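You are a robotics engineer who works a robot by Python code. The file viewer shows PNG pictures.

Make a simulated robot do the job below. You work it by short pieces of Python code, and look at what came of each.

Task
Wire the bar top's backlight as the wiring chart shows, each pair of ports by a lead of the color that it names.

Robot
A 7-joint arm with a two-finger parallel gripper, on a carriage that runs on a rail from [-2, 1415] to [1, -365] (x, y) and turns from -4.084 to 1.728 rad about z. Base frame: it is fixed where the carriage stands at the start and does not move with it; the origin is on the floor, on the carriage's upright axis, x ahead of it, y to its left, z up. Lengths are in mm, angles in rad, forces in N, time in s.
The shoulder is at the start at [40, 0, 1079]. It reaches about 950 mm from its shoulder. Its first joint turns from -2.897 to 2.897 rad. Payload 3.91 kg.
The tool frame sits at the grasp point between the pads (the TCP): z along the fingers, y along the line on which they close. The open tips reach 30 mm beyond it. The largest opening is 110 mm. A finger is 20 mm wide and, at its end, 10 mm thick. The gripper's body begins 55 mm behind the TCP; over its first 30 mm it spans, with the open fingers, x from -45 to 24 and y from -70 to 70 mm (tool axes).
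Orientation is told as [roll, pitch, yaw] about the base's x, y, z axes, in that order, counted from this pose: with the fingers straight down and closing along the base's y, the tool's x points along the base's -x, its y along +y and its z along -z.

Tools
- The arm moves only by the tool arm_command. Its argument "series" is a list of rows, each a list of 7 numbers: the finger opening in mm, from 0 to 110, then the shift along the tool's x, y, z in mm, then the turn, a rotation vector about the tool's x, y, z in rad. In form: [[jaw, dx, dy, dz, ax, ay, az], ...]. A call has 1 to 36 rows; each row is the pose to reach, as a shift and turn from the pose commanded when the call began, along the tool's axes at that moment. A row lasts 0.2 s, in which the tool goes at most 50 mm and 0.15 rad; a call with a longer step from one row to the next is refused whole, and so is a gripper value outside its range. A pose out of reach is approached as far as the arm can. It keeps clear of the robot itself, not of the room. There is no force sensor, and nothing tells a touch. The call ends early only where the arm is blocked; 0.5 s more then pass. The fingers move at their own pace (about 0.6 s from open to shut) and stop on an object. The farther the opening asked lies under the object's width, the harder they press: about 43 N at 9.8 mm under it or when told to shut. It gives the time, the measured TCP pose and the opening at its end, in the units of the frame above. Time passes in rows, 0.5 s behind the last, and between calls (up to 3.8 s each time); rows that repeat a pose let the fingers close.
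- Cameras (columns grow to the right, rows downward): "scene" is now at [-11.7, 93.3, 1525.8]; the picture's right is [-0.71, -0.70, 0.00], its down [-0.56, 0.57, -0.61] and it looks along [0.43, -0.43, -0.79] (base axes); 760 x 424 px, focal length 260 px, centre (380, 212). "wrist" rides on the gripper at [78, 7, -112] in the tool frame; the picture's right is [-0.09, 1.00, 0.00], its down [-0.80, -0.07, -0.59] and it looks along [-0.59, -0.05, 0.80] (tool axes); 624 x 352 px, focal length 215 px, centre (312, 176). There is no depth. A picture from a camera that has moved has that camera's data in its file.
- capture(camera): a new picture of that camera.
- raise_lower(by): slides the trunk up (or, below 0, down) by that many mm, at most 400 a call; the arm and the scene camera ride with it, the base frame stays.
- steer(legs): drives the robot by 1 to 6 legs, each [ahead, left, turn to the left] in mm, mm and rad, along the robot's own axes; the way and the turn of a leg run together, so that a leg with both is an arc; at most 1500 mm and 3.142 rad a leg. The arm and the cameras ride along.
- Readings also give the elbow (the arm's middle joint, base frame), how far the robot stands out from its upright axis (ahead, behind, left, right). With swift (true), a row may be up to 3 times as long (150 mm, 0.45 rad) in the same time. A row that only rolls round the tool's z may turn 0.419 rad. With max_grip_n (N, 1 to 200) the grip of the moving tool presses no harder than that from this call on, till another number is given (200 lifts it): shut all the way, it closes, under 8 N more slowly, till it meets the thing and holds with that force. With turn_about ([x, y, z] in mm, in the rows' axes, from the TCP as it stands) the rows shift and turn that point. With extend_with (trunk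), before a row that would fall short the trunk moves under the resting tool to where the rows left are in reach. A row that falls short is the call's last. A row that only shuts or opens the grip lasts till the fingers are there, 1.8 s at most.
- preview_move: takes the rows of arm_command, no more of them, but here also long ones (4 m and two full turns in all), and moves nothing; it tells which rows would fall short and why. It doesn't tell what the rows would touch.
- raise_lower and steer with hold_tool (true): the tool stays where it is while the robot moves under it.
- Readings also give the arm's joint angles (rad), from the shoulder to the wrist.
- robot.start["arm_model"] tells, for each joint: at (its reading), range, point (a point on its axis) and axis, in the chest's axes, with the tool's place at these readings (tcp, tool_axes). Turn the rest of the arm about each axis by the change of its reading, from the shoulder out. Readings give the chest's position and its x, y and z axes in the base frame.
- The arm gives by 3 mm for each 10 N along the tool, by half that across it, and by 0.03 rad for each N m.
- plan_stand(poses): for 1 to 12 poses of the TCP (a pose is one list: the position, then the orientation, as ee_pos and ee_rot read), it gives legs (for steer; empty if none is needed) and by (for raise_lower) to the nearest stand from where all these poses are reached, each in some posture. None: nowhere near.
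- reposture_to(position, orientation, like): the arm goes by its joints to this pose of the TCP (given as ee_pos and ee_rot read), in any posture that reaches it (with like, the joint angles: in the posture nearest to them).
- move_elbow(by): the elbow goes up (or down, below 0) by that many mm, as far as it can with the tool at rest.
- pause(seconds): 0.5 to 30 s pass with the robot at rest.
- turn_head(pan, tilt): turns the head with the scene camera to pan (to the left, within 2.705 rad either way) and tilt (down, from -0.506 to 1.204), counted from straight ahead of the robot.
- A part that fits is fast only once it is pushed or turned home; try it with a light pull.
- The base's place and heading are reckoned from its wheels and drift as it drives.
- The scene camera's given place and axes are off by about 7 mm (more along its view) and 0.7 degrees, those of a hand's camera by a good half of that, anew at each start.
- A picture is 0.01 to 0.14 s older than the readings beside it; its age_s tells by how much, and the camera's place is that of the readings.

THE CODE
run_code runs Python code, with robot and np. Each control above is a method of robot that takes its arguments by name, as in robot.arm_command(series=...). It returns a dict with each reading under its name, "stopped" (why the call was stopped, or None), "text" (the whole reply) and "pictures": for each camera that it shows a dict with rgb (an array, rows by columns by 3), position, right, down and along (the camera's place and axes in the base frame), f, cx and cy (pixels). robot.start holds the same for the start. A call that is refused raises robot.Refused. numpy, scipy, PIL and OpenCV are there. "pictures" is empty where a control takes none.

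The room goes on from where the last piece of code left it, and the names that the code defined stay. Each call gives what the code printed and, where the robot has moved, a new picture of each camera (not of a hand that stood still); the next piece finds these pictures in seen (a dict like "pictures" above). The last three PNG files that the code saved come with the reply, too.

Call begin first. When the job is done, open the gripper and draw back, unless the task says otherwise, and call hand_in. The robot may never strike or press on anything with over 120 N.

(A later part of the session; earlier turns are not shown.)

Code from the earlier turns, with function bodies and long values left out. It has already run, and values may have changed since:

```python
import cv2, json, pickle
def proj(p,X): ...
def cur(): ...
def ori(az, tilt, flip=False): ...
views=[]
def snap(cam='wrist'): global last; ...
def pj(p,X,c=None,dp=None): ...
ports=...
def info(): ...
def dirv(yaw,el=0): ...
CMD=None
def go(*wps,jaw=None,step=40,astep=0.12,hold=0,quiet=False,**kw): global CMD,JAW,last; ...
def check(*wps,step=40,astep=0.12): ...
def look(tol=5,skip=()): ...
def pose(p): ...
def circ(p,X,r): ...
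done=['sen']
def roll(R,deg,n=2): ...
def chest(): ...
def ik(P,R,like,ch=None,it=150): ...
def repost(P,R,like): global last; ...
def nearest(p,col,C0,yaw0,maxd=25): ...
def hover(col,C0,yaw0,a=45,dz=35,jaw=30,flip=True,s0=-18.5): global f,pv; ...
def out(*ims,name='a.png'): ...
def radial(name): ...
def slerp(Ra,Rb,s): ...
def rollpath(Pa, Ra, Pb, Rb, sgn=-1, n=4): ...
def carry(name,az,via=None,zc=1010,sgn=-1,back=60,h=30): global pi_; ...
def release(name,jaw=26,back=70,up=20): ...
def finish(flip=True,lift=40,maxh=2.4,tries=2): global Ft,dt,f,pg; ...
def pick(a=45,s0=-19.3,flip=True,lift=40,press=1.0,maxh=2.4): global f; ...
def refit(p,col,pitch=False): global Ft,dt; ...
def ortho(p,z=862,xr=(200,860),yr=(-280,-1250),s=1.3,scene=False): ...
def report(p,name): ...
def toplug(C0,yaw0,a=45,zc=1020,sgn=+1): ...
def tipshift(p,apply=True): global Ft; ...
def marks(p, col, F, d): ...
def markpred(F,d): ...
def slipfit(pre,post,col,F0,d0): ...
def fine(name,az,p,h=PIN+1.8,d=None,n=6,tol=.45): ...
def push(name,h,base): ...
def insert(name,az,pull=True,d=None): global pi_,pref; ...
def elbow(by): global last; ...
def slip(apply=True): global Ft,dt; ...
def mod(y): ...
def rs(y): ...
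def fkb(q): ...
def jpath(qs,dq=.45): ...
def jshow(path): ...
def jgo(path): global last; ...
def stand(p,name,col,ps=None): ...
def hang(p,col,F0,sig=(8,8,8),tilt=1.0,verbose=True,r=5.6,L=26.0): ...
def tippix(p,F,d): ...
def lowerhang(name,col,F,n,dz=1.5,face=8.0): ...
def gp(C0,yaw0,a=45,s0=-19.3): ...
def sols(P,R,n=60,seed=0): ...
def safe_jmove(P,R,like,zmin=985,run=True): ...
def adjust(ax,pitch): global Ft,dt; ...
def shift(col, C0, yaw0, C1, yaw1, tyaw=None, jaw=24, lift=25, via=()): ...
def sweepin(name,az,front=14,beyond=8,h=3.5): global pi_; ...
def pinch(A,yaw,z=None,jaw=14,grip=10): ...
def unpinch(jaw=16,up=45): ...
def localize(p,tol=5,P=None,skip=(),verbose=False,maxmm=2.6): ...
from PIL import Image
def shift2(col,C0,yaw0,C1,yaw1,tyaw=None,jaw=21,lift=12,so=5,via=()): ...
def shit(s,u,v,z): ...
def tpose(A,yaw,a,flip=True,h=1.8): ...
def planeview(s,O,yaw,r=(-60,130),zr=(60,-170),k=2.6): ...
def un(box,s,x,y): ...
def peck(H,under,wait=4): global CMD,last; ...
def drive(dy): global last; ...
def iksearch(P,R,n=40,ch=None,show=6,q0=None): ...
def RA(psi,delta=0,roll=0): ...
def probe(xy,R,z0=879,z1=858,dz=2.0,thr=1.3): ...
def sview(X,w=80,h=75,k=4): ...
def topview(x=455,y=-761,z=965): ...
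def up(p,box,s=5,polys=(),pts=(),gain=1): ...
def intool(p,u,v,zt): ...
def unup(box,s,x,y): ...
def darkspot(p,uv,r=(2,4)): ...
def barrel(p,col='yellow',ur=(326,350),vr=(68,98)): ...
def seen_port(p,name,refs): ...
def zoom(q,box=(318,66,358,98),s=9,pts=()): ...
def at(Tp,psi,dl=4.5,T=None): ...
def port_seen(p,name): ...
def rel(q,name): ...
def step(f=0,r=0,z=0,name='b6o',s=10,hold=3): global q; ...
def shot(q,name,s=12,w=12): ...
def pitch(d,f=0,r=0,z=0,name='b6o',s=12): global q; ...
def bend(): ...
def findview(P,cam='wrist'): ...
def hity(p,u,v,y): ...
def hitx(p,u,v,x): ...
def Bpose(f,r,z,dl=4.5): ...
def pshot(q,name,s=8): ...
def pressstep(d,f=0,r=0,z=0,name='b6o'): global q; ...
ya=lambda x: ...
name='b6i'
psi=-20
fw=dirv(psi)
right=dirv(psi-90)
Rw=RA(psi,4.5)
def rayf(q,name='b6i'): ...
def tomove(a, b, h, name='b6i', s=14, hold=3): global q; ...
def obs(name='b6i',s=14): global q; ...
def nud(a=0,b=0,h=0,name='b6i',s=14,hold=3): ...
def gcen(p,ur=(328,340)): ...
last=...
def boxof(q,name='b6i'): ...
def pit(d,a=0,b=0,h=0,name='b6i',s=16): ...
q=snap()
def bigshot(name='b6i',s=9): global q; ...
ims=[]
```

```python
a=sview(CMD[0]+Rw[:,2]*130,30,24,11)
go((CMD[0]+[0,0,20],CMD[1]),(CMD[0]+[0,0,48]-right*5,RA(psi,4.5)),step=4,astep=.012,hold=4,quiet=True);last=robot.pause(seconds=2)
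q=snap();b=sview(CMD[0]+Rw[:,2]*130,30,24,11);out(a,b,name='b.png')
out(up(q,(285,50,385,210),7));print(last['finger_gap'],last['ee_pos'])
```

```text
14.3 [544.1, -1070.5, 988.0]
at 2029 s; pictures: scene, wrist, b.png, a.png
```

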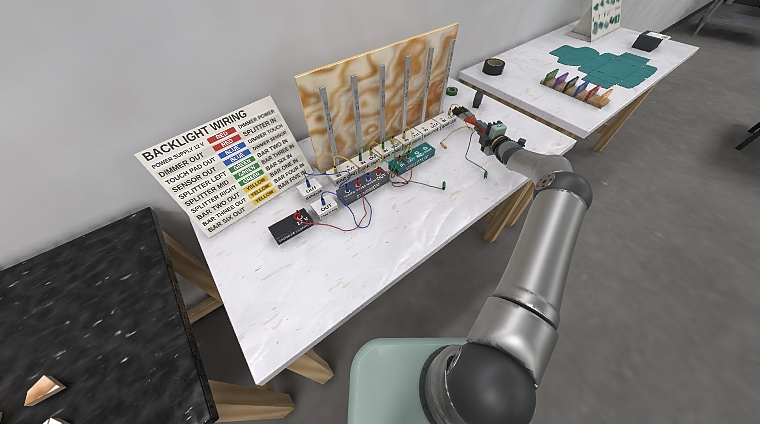

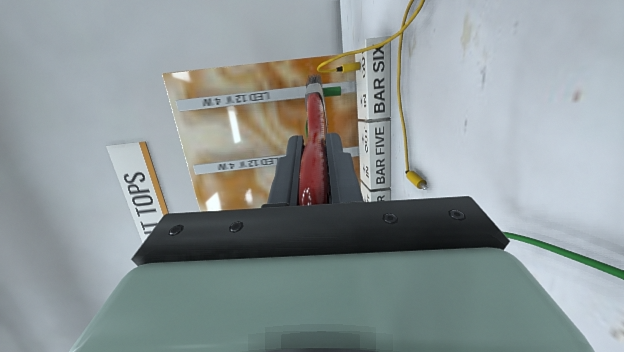

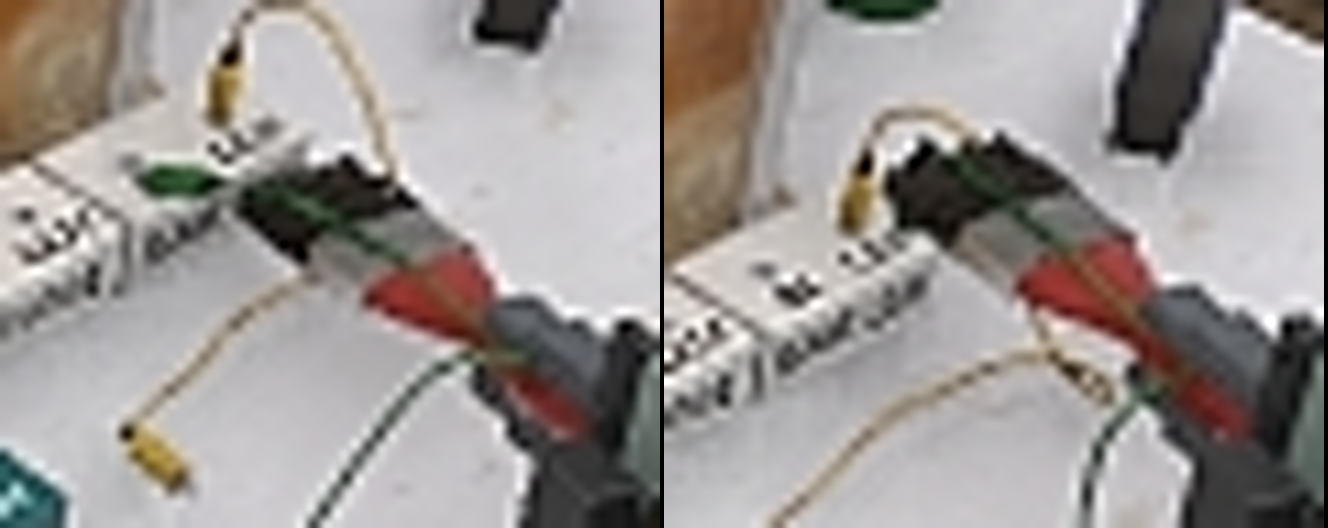

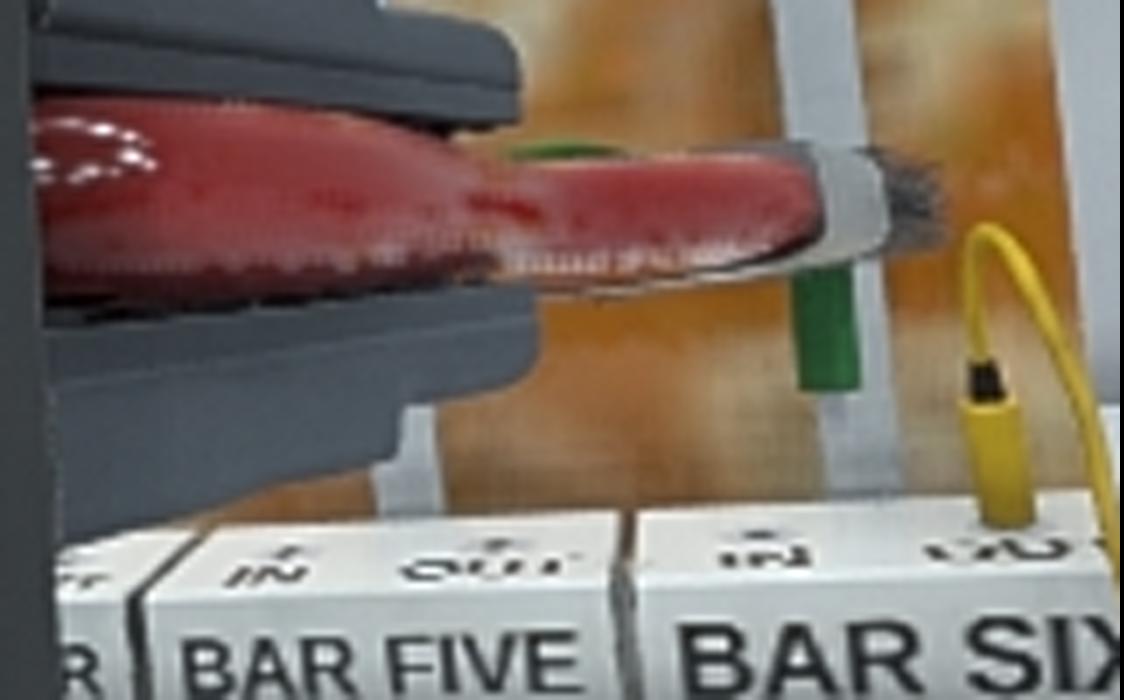

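```python
Tt=intool(q,*unup((285,50,385,210),7,832,436),192);print(Tt)
psi=-30;fw=dirv(psi);right=dirv(psi-90);Rw=RA(psi,4.5);Pw=ports[name]-Rw@Tt;print(Pw)
wps=[(Pw-fw*30+[0,0,35],Rw),(Pw-fw*7+[0,0,14],Rw)];check(*wps)
go(*wps,step=6,astep=.02,hold=8);info();q=look(skip=list(ports));Pm,Rm=pose(q);print(rel(q,name)[1])
u,v=pj(q,ports[name]).astype(int);box=(u-44,v-20,u+8,v+20);print(box);out(up(q,box,18,pts=[pj(q,Pm+Rm@Tt),pj(q,port_seen(q,name))]))
```

```text
[ -7.34927204  44.83565873 192.        ]
[  606.06742892 -1025.69460446   955.79618709]
every row is in reach
pos [599.8, -1021.4, 970.0] err [-0.2  0.8  0.2] [0.006 0.001 0.002] gap 14.3 q [ 0.57  1.34  0.58  1.1  -0.8  -0.59 -1.53]
q [0.572, 1.337, 0.583, 1.101, -0.798, -0.586, -1.531] elbow [177.6, -740.1, 1189.6] chest [-0.2, -368.9, 1131.3]
[-8.6 -1.6 13.3]
(np.int64(312), np.int64(67), np.int64(364), np.int64(107))
at 2038 s; pictures: scene, wrist, a.png
```

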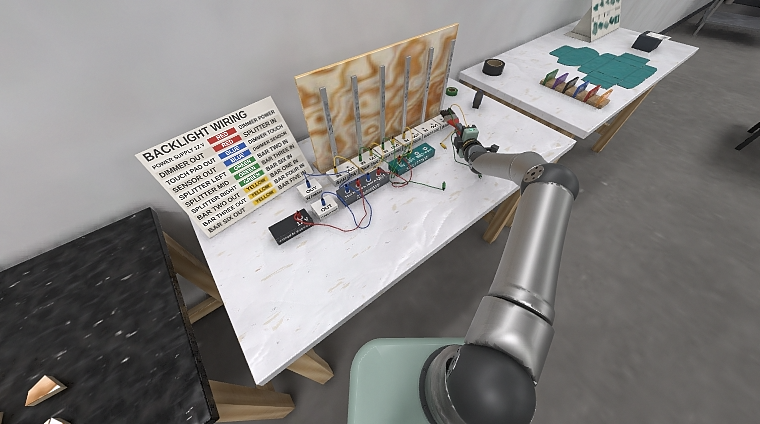

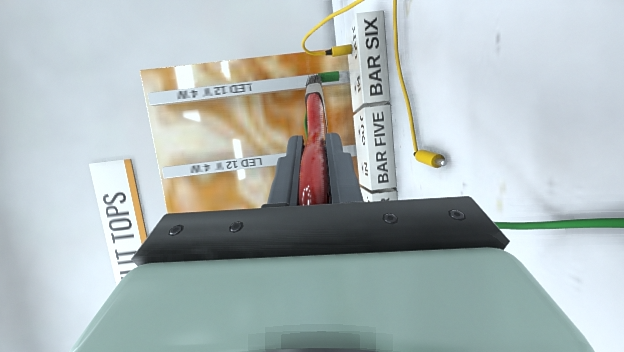

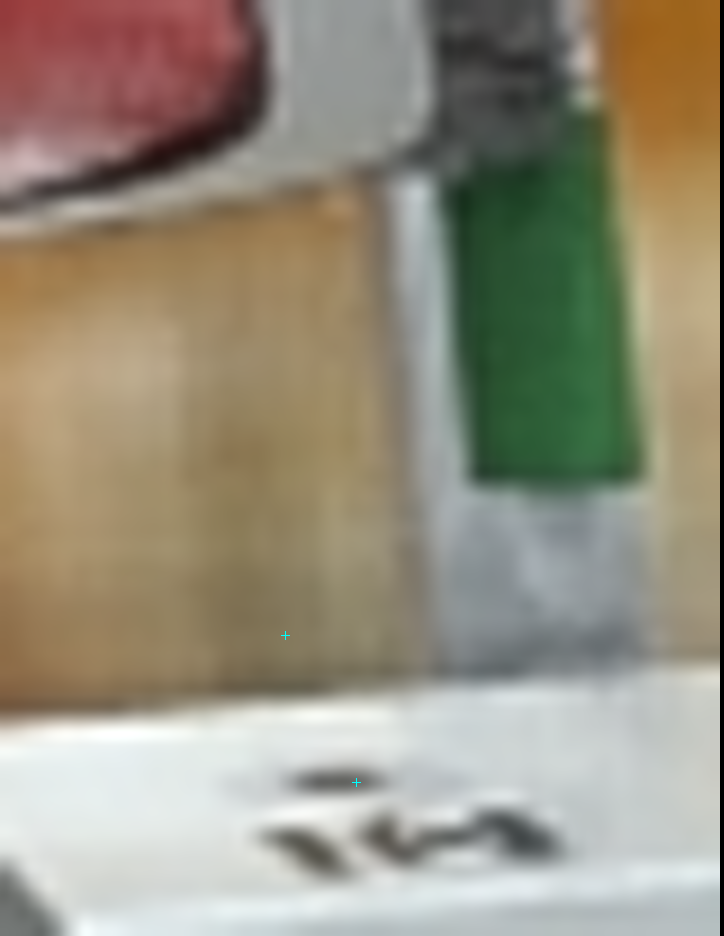

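```python
last=robot.pause(seconds=3)
S_=[snap('scene') for i in range(4)];s=S_[0];X=cur()[0]+Rw[:,2]*110;u,v=proj(s,X).astype(int)
im=np.mean([x['rgb'] for x in S_],0).astype(np.uint8)
a=cv2.resize(im[v-26:v+34,u-34:u+34],None,fx=13,fy=13,interpolation=cv2.INTER_CUBIC)
q=snap();out(a,up(q,(295,55,365,115),10));print(intool(q,313,73.5,182),intool(q,345,76,192))
```

```text
[ 20.33828415   0.36313028 182.        ] [ 12.00539558  41.58226723 192.        ]
at 2046 s; pictures: scene, wrist, a.png
```

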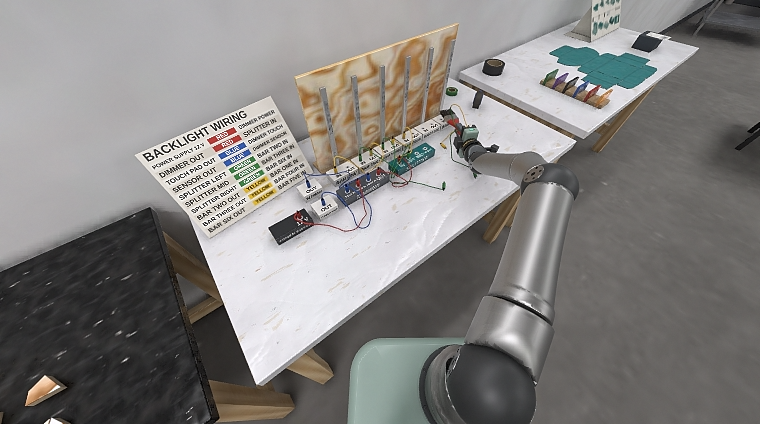

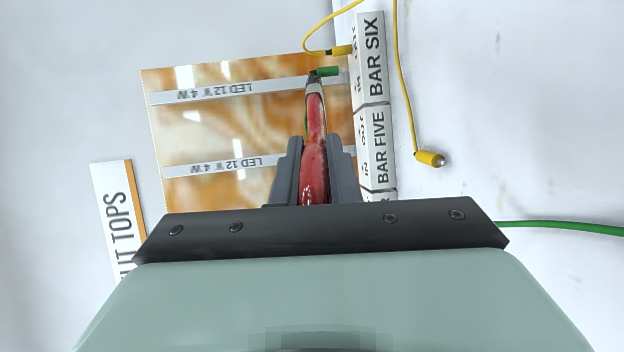

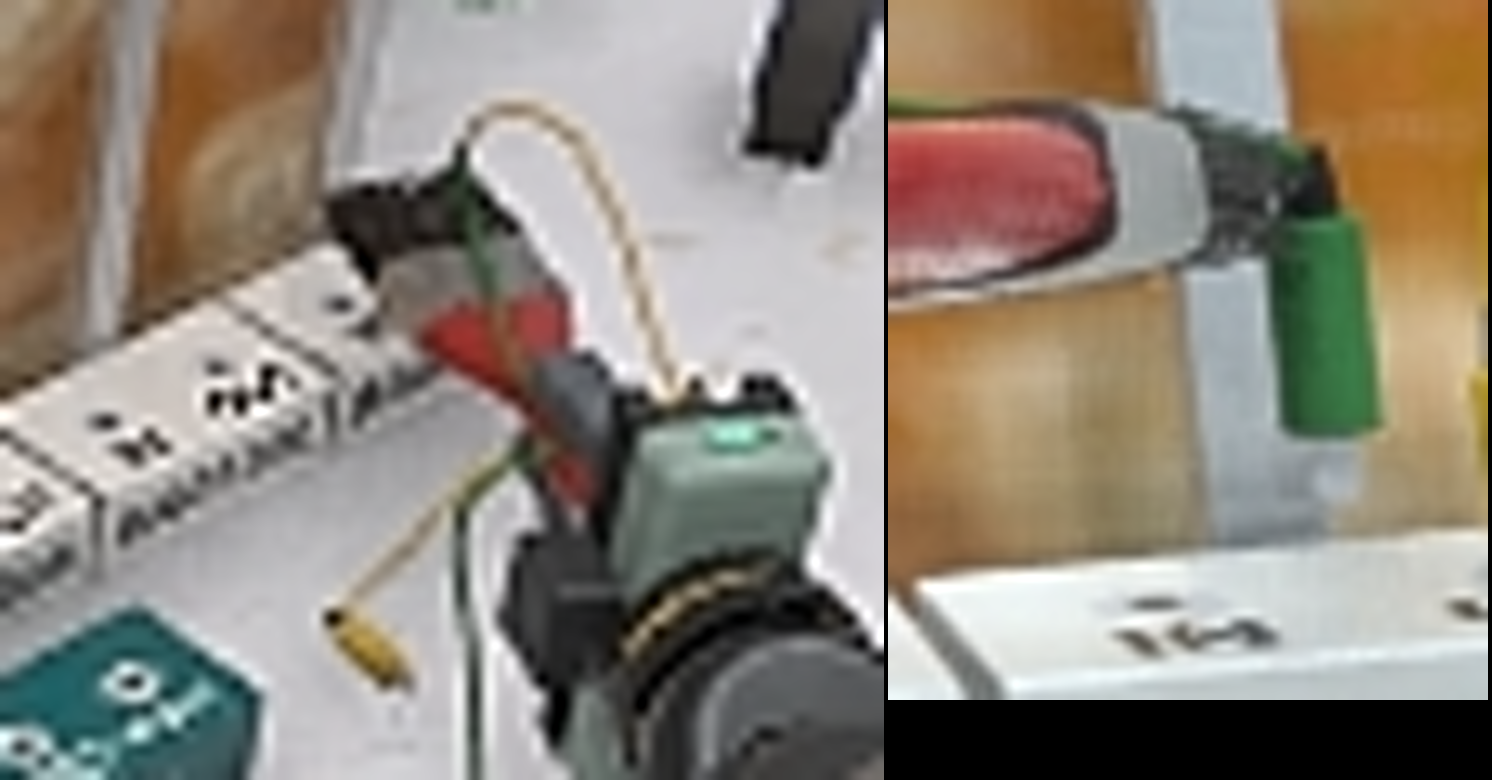

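```python
go((CMD[0]+[-35,8,0],Rw),step=8,hold=5,quiet=True)
q=snap();a=up(q,(295,55,365,115),10);last=robot.pause(seconds=3)
q=snap();out(a,up(q,(295,55,365,115),10));out(sview(cur()[0]+[0,30,-30],45,45,8),name='b.png');print(last['finger_gap'])
```

```text
14.2
at 2053 s; pictures: scene, wrist, a.png, b.png
```

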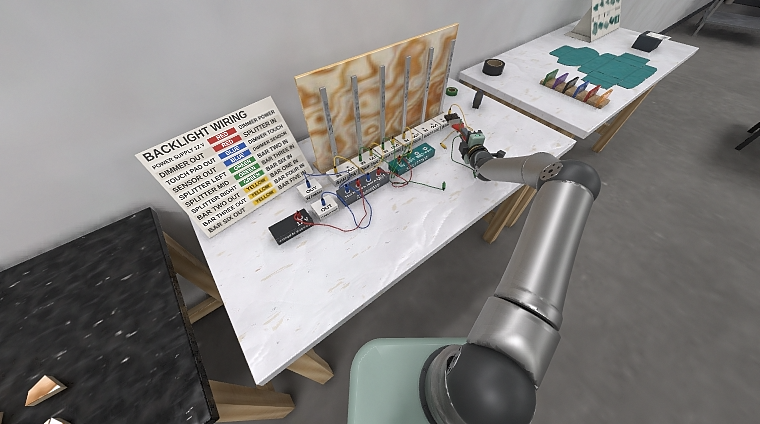

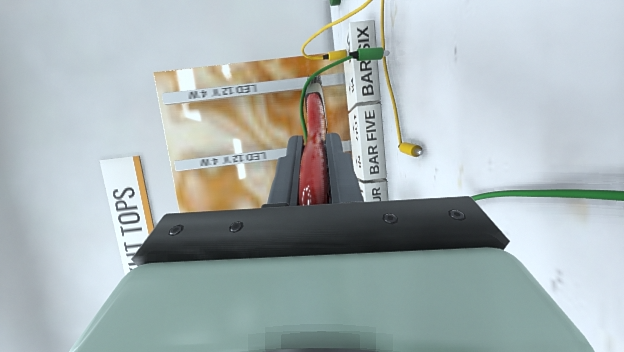

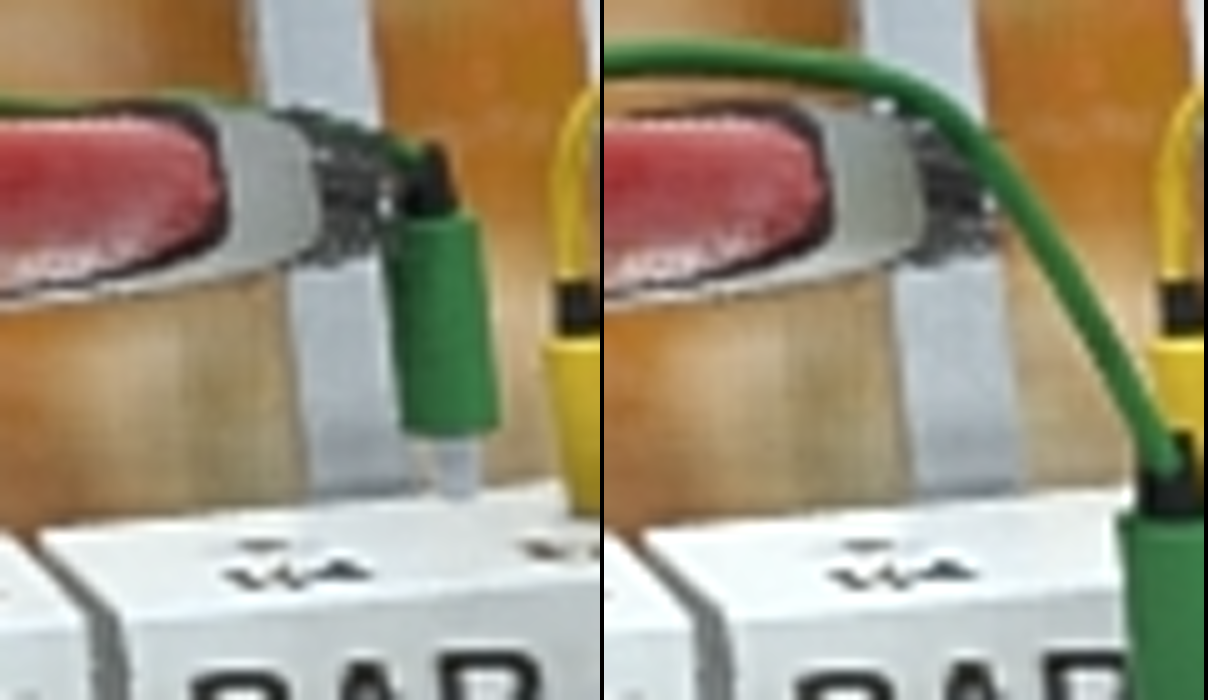

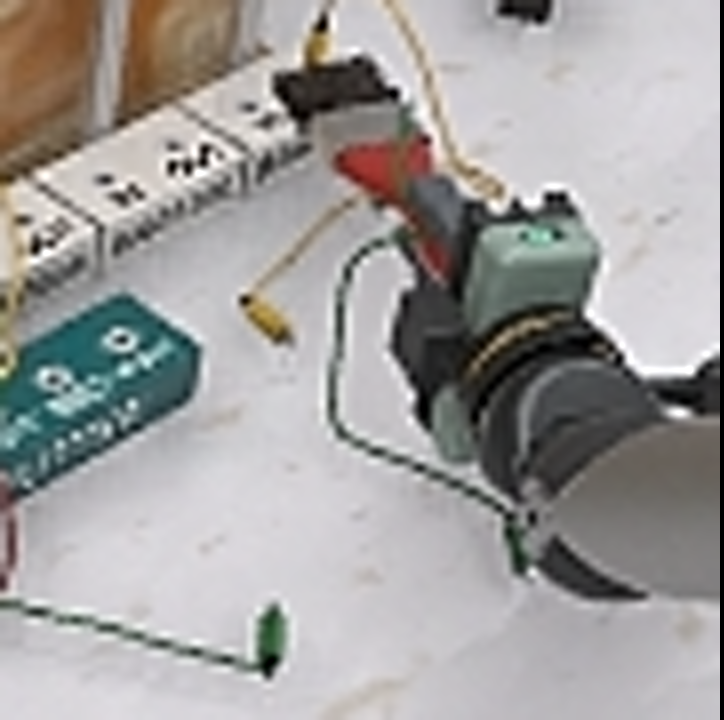

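```python
wps=[(CMD[0]+[-30,5,60],Rw),([490,-1000,1120.],RA(-25,3)),([450,-960,1170.],RA(-18)),([440,-840,1170.],RA(-12)),([425,-735,1170.],RA(-8))];check(*wps)
go(*wps,step=12,astep=.05,hold=3);info();last=robot.pause(seconds=3)
out(sview(cur()[0]+[30,0,-110],70,70,6))
```

```text
every row is in reach
pos [434.4, -803.0, 1170.0] err [-0.6  2.   0. ] [ 0.001  0.002 -0.001] gap 14.2 q [ 1.12  0.61  0.84  2.13 -1.05 -0.89 -1.35]
pos [423.3, -734.4, 1171.2] err [-1.7  0.6  1.2] [0.003 0.001 0.003] gap 14.2 q [ 1.14  0.5   0.88  2.31 -1.   -0.98 -1.4 ]
q [1.141, 0.501, 0.878, 2.313, -0.995, -0.977, -1.398] elbow [13.5, -598.0, 1448.5] chest [0.4, -369.2, 1127.5]
at 2070 s; pictures: scene, wrist, a.png
```

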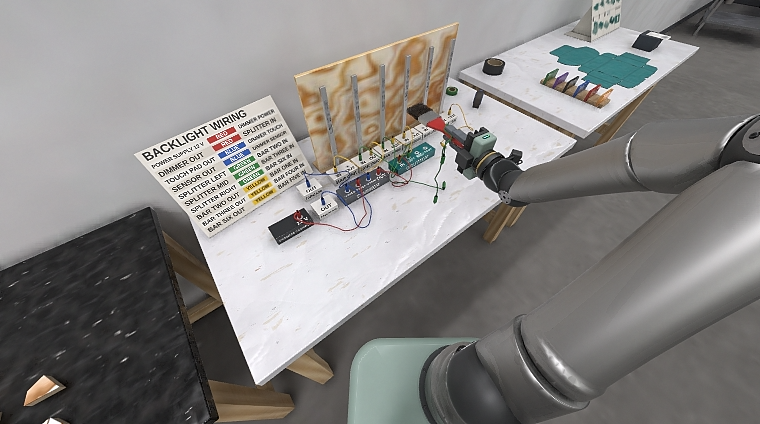

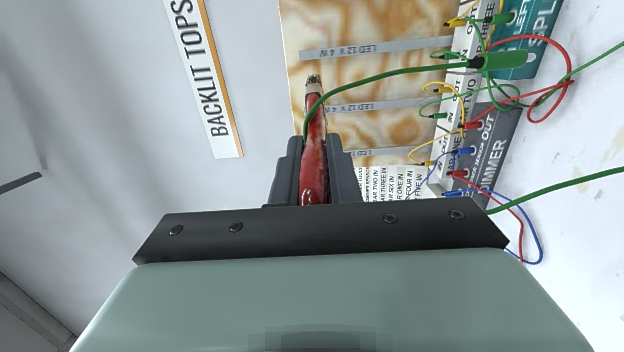

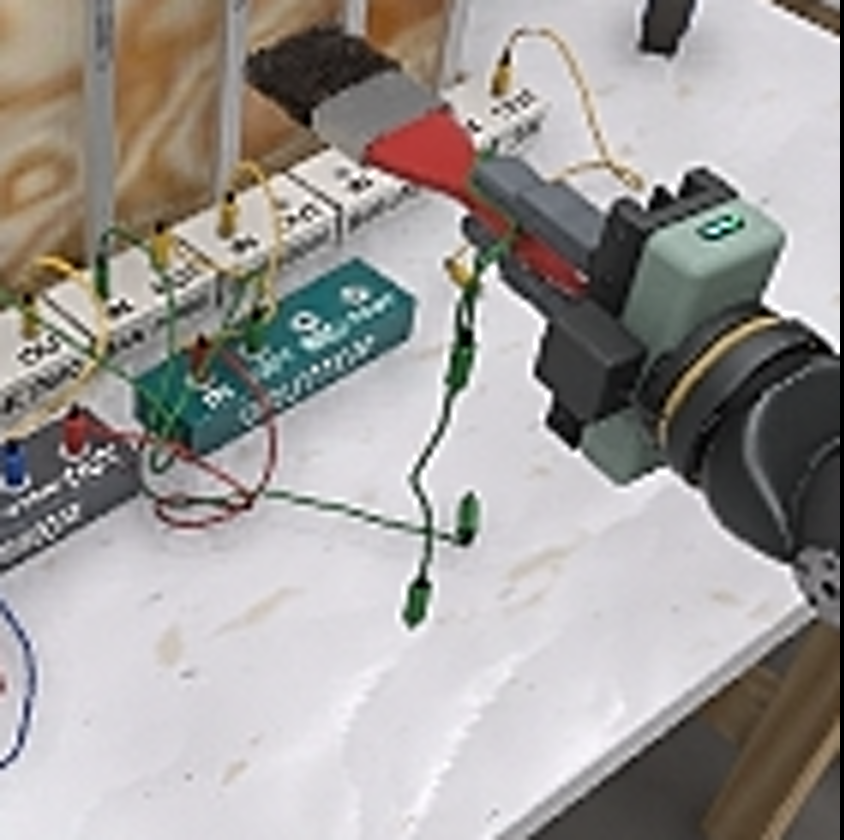

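```python
RAc=RA(-4);Tg=np.array([311.5,-735,867.5])-RAc[:,2]*30
wps=[([440,-688,1165.],RA(-2)),([440,-688,1130.],RA(-2)),([420,-715,1090.],RA(-3)),([385,-770,1045.],RAc),([370,-772,1015.],RAc),([320,-750,960.],RAc),(Tg+[0,0,50],RAc),(Tg+[0,0,22],RAc)];check(*wps)
go(*wps,step=10,astep=.04,hold=2);info()
out(sview(np.array([400,-745,880.]),55,50,7))
```

```text
every row is in reach
pos [311.9, -746.9, 952.8] err [-1.7  0.3 -0.1] [ 0.003 -0.002  0.003] gap 14.2 q [ 1.18  1.07  0.49  2.24 -1.46 -1.16 -1.72]
pos [281.8, -731.9, 890.1] err [0.2 1.  0.6] [ 0.001 -0.002  0.003] gap 14.2 q [ 1.21  1.23  0.4   2.19 -1.56 -1.19 -1.81]
q [1.211, 1.234, 0.398, 2.192, -1.562, -1.189, -1.812] elbow [-61.4, -754.9, 1221.4] chest [0.9, -369.7, 1129.2]
at 2079 s; pictures: scene, wrist, a.png
```

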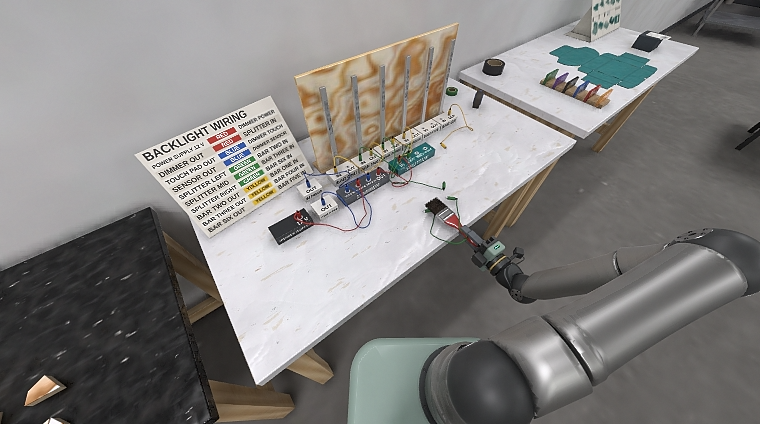

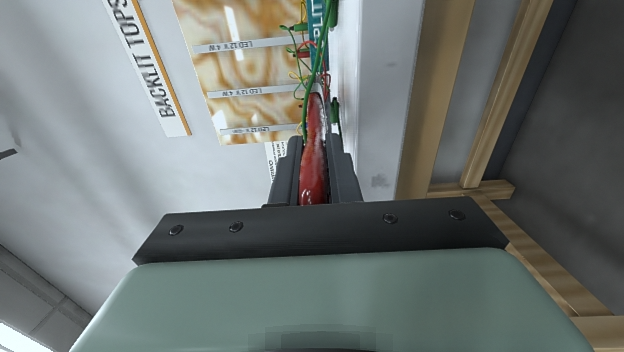

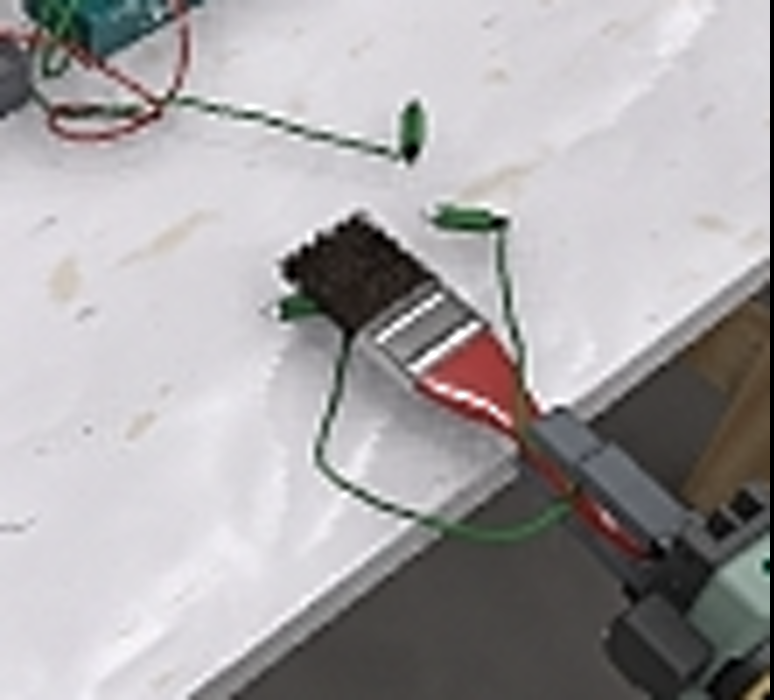

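```python
go((CMD[0]+[0,-50,0],RA(-4)),step=6,hold=2,quiet=True)
out(sview(np.array([400,-775,880.]),55,50,8))
```

```text
at 2082 s; pictures: scene, wrist, a.png
```

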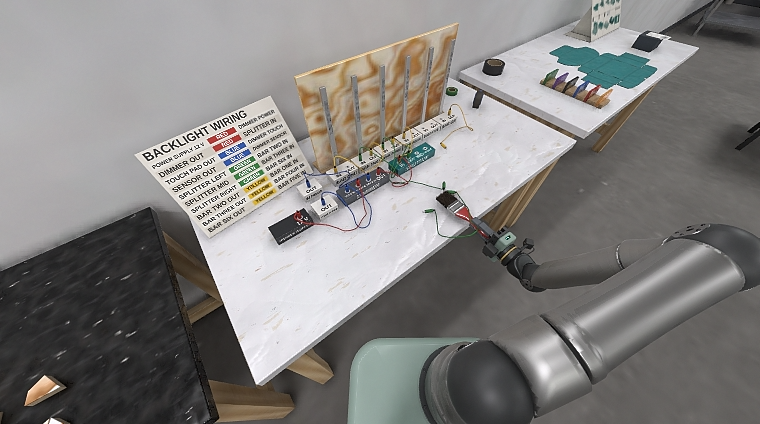

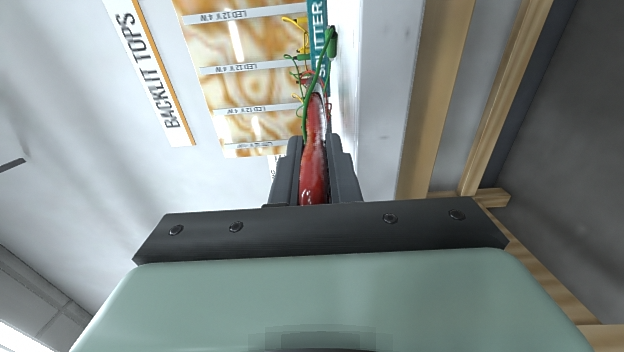

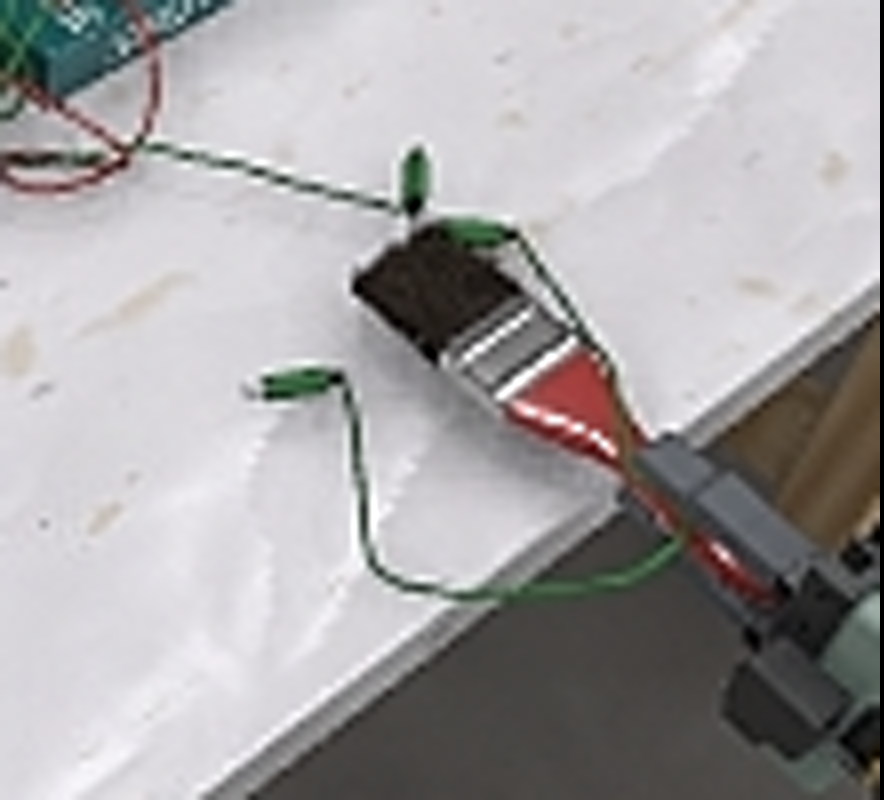

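```python
s=views[-1];u,v=proj(s,np.array([400,-775,880.])).astype(int)
def shit(s,uu,vv,z):
    d=np.array(s['along'])+np.array(s['right'])*(uu-s['cx'])/s['f']+np.array(s['down'])*(vv-s['cy'])/s['f'];o=np.array(s['position']);return o+d*(z-o[2])/d[2]
for n,(x,y,z) in dict(Apiv=(340,378,864),Atip=(245,390,864),Bpiv=(520,235,864),Bfront=(445,230,864),g2piv=(412,212,864),brL=(352,280,890),brR=(440,222,890),ferL=(503,403,895),ferR=(585,345,895)).items():
    print(n,shit(s,u-55+x/8,v-50+y/8,z).round(0))
```

```text
Apiv [ 443. -761.  864.]
Atip [ 463. -723.  864.]
Bpiv [ 453. -889.  864.]
Bfront [ 477. -863.  864.]
g2piv [ 494. -859.  864.]
brL [ 467. -786.  890.]
brR [ 468. -843.  890.]
ferL [ 377. -784.  895.]
ferR [ 377. -835.  895.]
at 2082 s; pictures: none, as the robot has not moved
```

```python
o=CMD[0]-cur()[0]
Tg=np.array([311.5,-785,867.8])-RAc[:,2]*30
go((Tg+o+[0,4,3],RAc),(Tg+o+[0,24,3],RAc),(Tg+o+[0,24,0],RAc),step=4,hold=2);p1=snap()
go(CMD,jaw=20,hold=2);p2=snap();go(CMD,jaw=50,hold=2,quiet=True);p3=snap()
Image.fromarray(np.vstack([up(q,(280,40,340,215),4,gain=1.2) for q in (p1,p2,p3)])).save('b.png')
out(sview(np.array([400,-775,880.]),55,50,8))
```

```text
pos [279.6, -759.2, 869.1] err [-1.2  1.2  1.6] [ 0.004 -0.019 -0.001] gap 14.2 q [ 1.19  1.29  0.38  2.08 -1.6  -1.21 -1.74]
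pos [280.2, -759.7, 868.2] err [-0.6  0.7  0.7] [0.002 0.001 0.   ] gap 20.1 q [ 1.19  1.28  0.38  2.08 -1.59 -1.2  -1.74]
at 2086 s; pictures: scene, wrist, b.png, a.png
```

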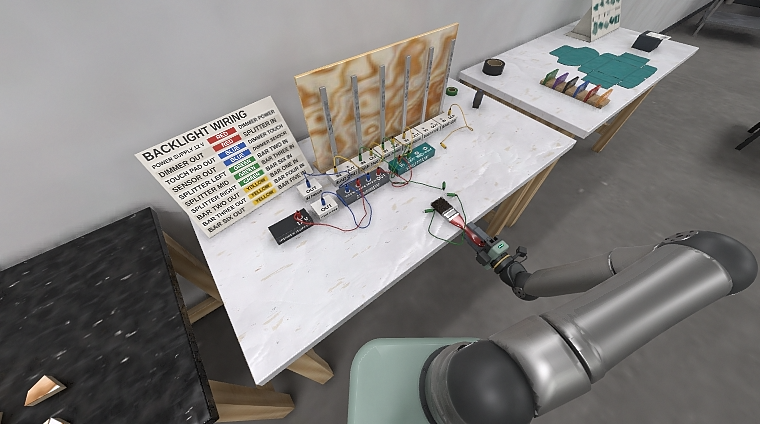

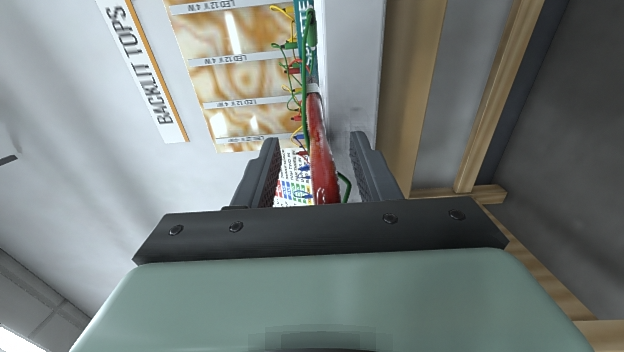

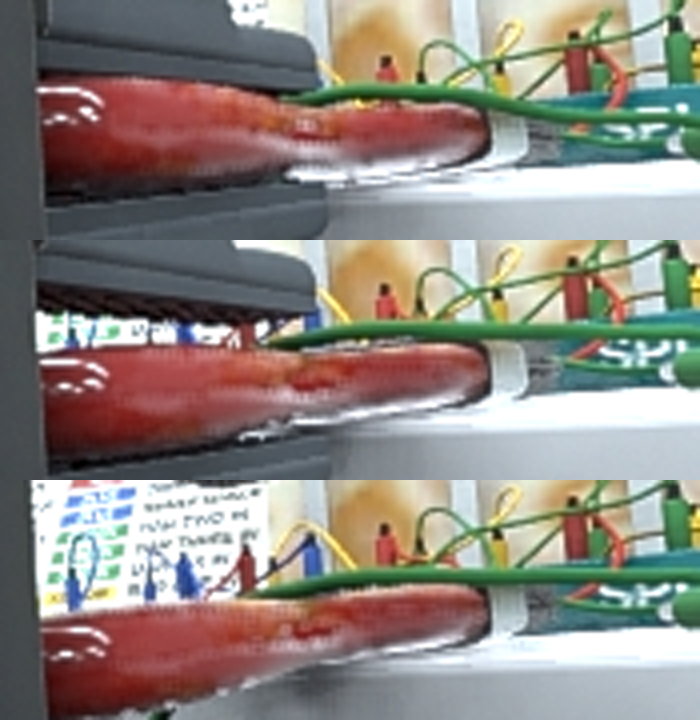

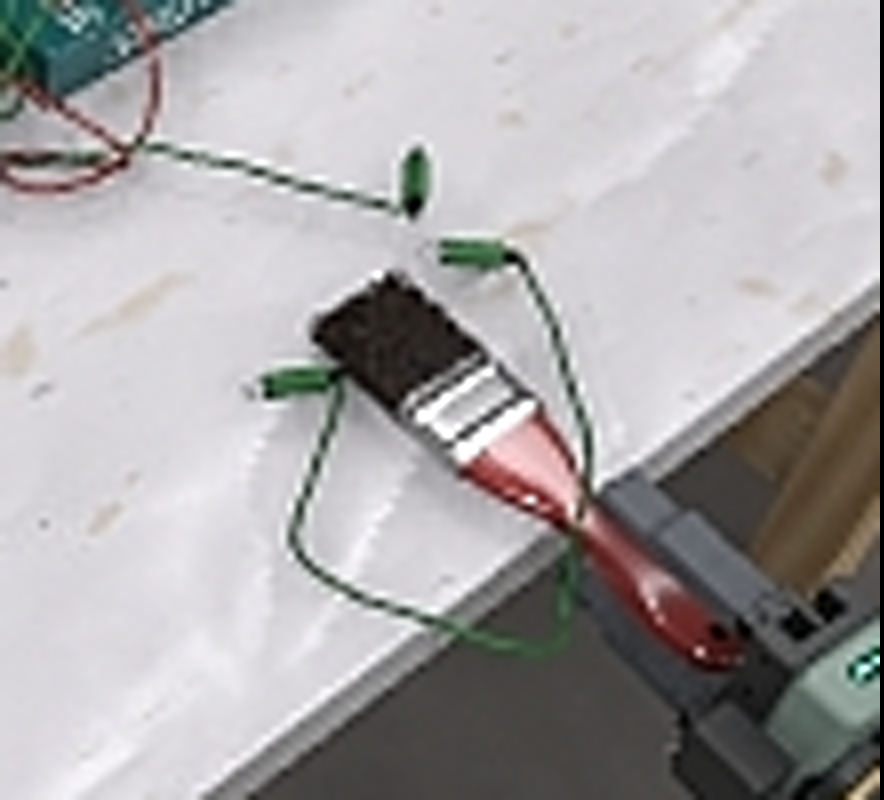

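```python
go((CMD[0]-RAc[:,2]*90,RAc),step=15,quiet=True);go((CMD[0]+[0,-40,90],RAc),(CMD[0]+[20,-70,170],RAc),step=25,quiet=True)
safe_jmove(np.array([380,-800,1030.]),ori(0,0),[0.37,0.64,0.15,2.12,-0.24,0.39,-0.82],zmin=1000)
p2=topview(345,-765,1010);p2=look(skip=done)
out(ortho(p2,z=866,xr=(220,520),yr=(-620,-900),s=3))
```

```text
to [ 0.35  0.56  0.19  1.7  -0.13  0.89 -0.76] ik err 0.0 hand box [ 223. -942. 1002.] [ 380. -800. 1030.]
q [0.347, 0.56, 0.188, 1.702, -0.133, 0.888, -0.757] elbow [163.6, -586.8, 1433.4] chest [1.2, -370.6, 1130.9]
at 2098 s; pictures: scene, wrist, a.png
```

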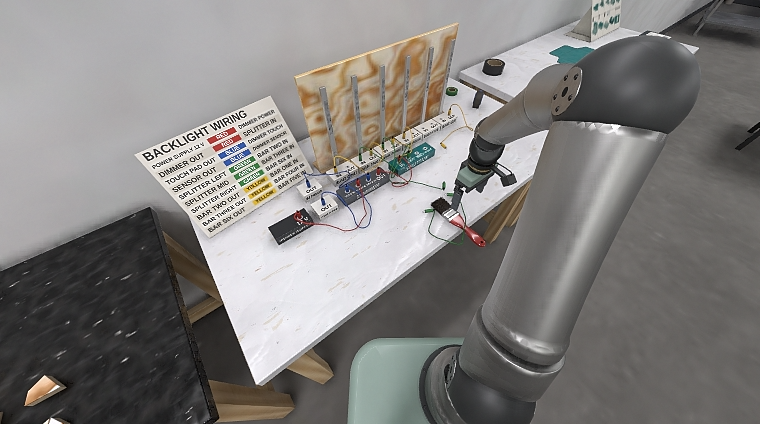

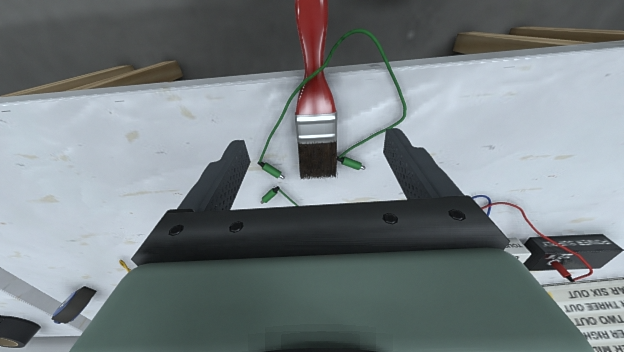

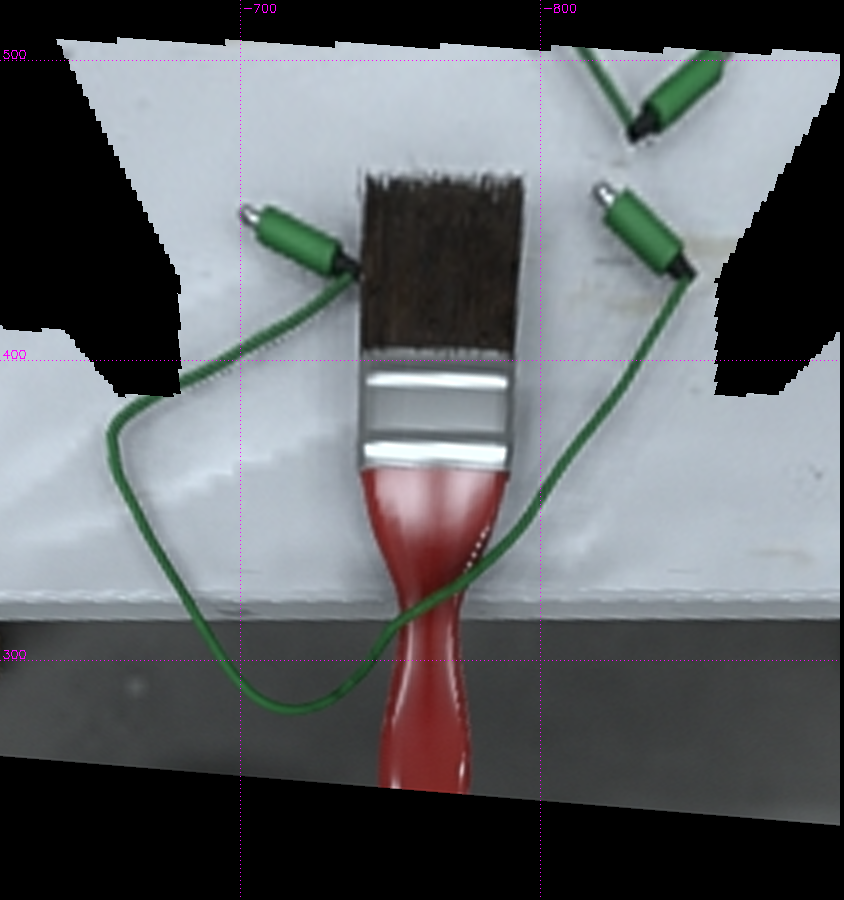

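```python
A=np.array([379,-819.5])
go((np.r_[A,985],ori(-38,0)),(np.r_[A,935],ori(-38,0)),jaw=16,hold=1,step=30,quiet=True)
p=look(skip=done);a=ortho(p,z=863,xr=(320,460),yr=(-760,-880),s=4)
pinch(A,-38,jaw=15,grip=15)
if last['finger_gap']>1.5:
    go((CMD[0]+[0,0,70],CMD[1]),step=12,hold=1,quiet=True)
    go((np.array([410,-772,962.]),ori(3,0)),step=8,hold=2,quiet=True)
out(a,sview(np.array([400,-775,880.]),55,50,7))
```

```text
pinch gap 2.8
at 2107 s; pictures: scene, wrist, a.png
```

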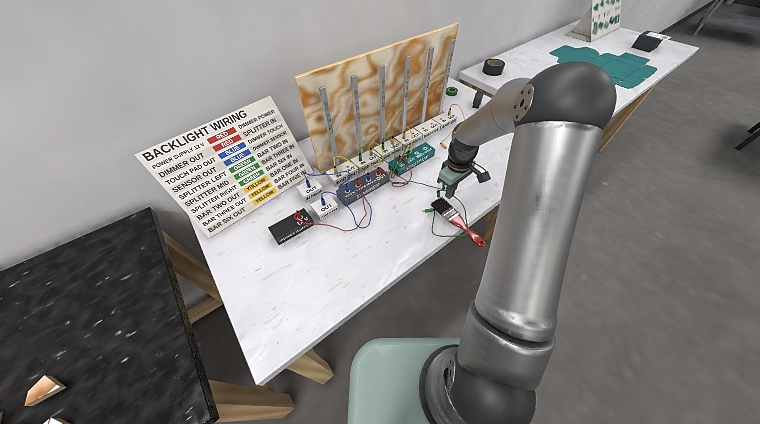

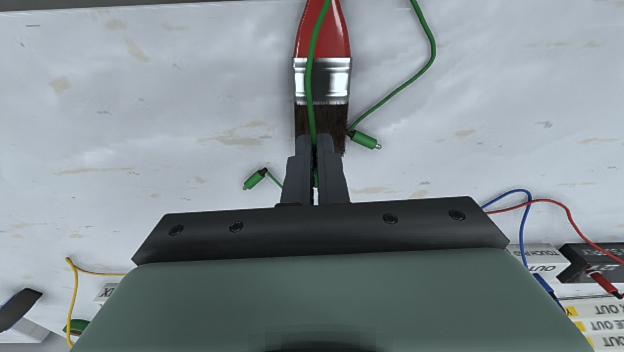

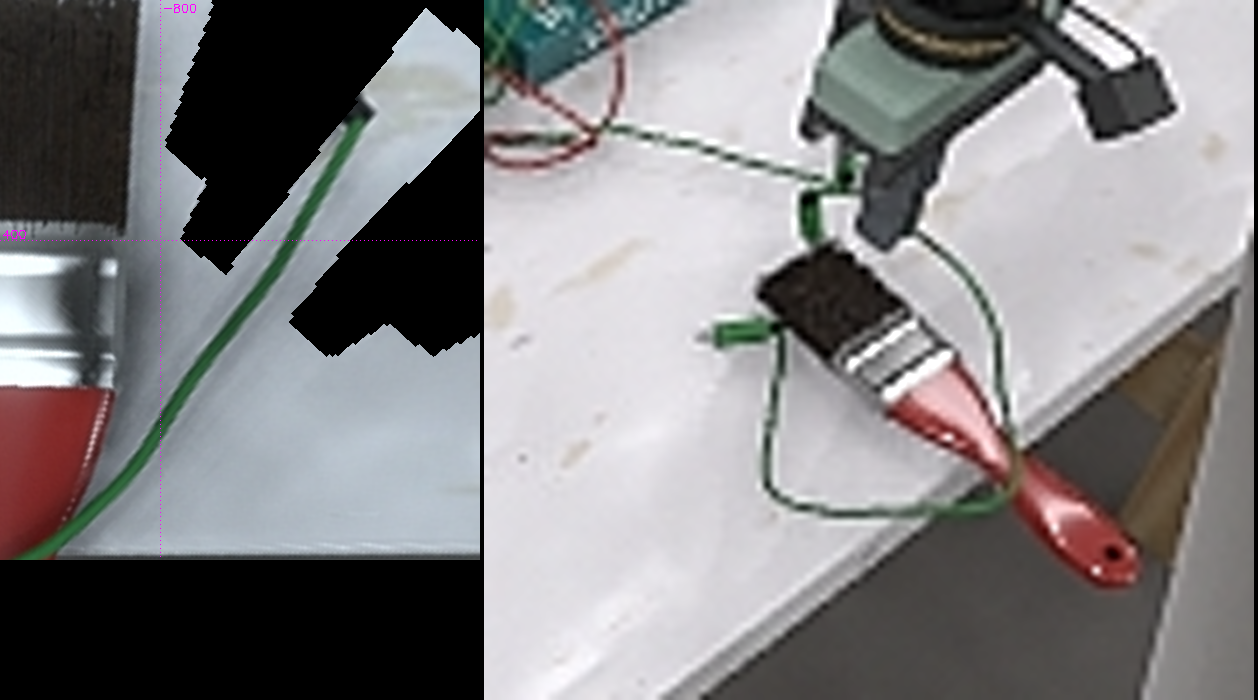

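```python
go((np.array([400,-790,1005.]),ori(12,0)),(np.array([385,-790,985.]),ori(12,0)),step=8,hold=2,quiet=True)
a=sview(np.array([380,-775,900.]),55,55,6)
go((np.array([420,-778,965.]),ori(8,0)),step=8,hold=2,quiet=True)
out(a,sview(np.array([380,-775,900.]),55,55,6))
```

```text
at 2112 s; pictures: scene, wrist, a.png
```

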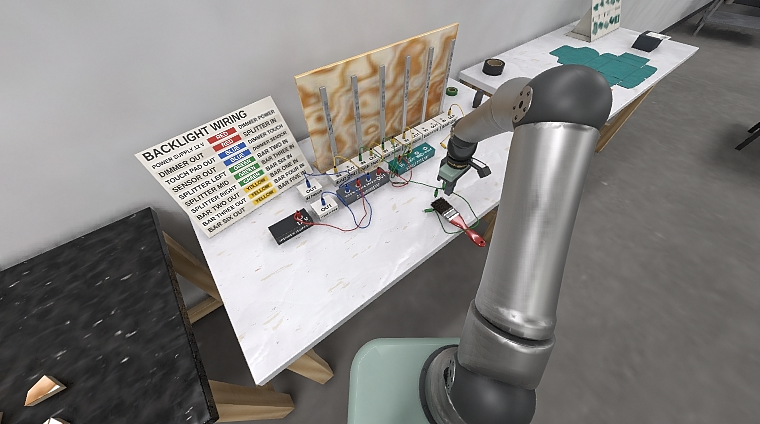

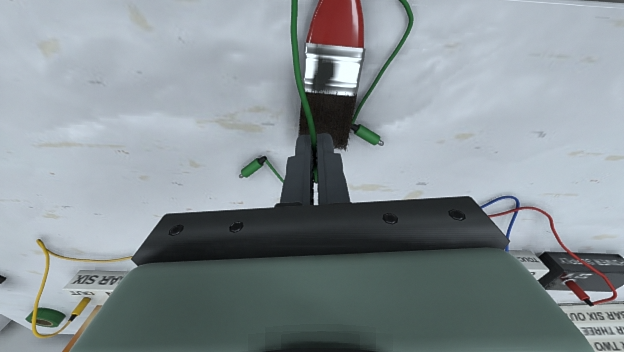

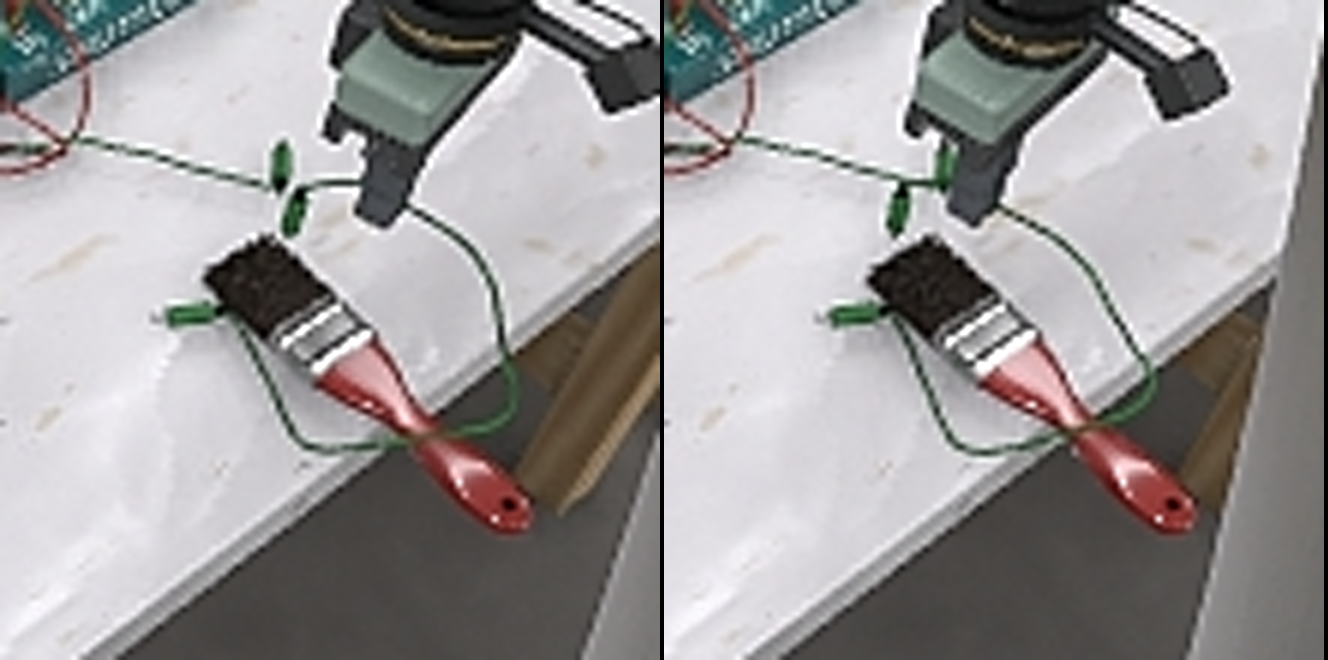

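```python
Rr=ori(-5,0)
go((np.array([436,-768,958.]),ori(0,0)),(np.array([436,-766,940.]),Rr),(np.array([426,-764,932.]),Rr),(np.array([411,-763,918.]),Rr),(np.array([404,-763,909.]),Rr),step=6,hold=2,quiet=True)
b=sview(np.array([380,-775,880.]),55,50,7);out(b)
```

```text
at 2116 s; pictures: scene, wrist, a.png
```

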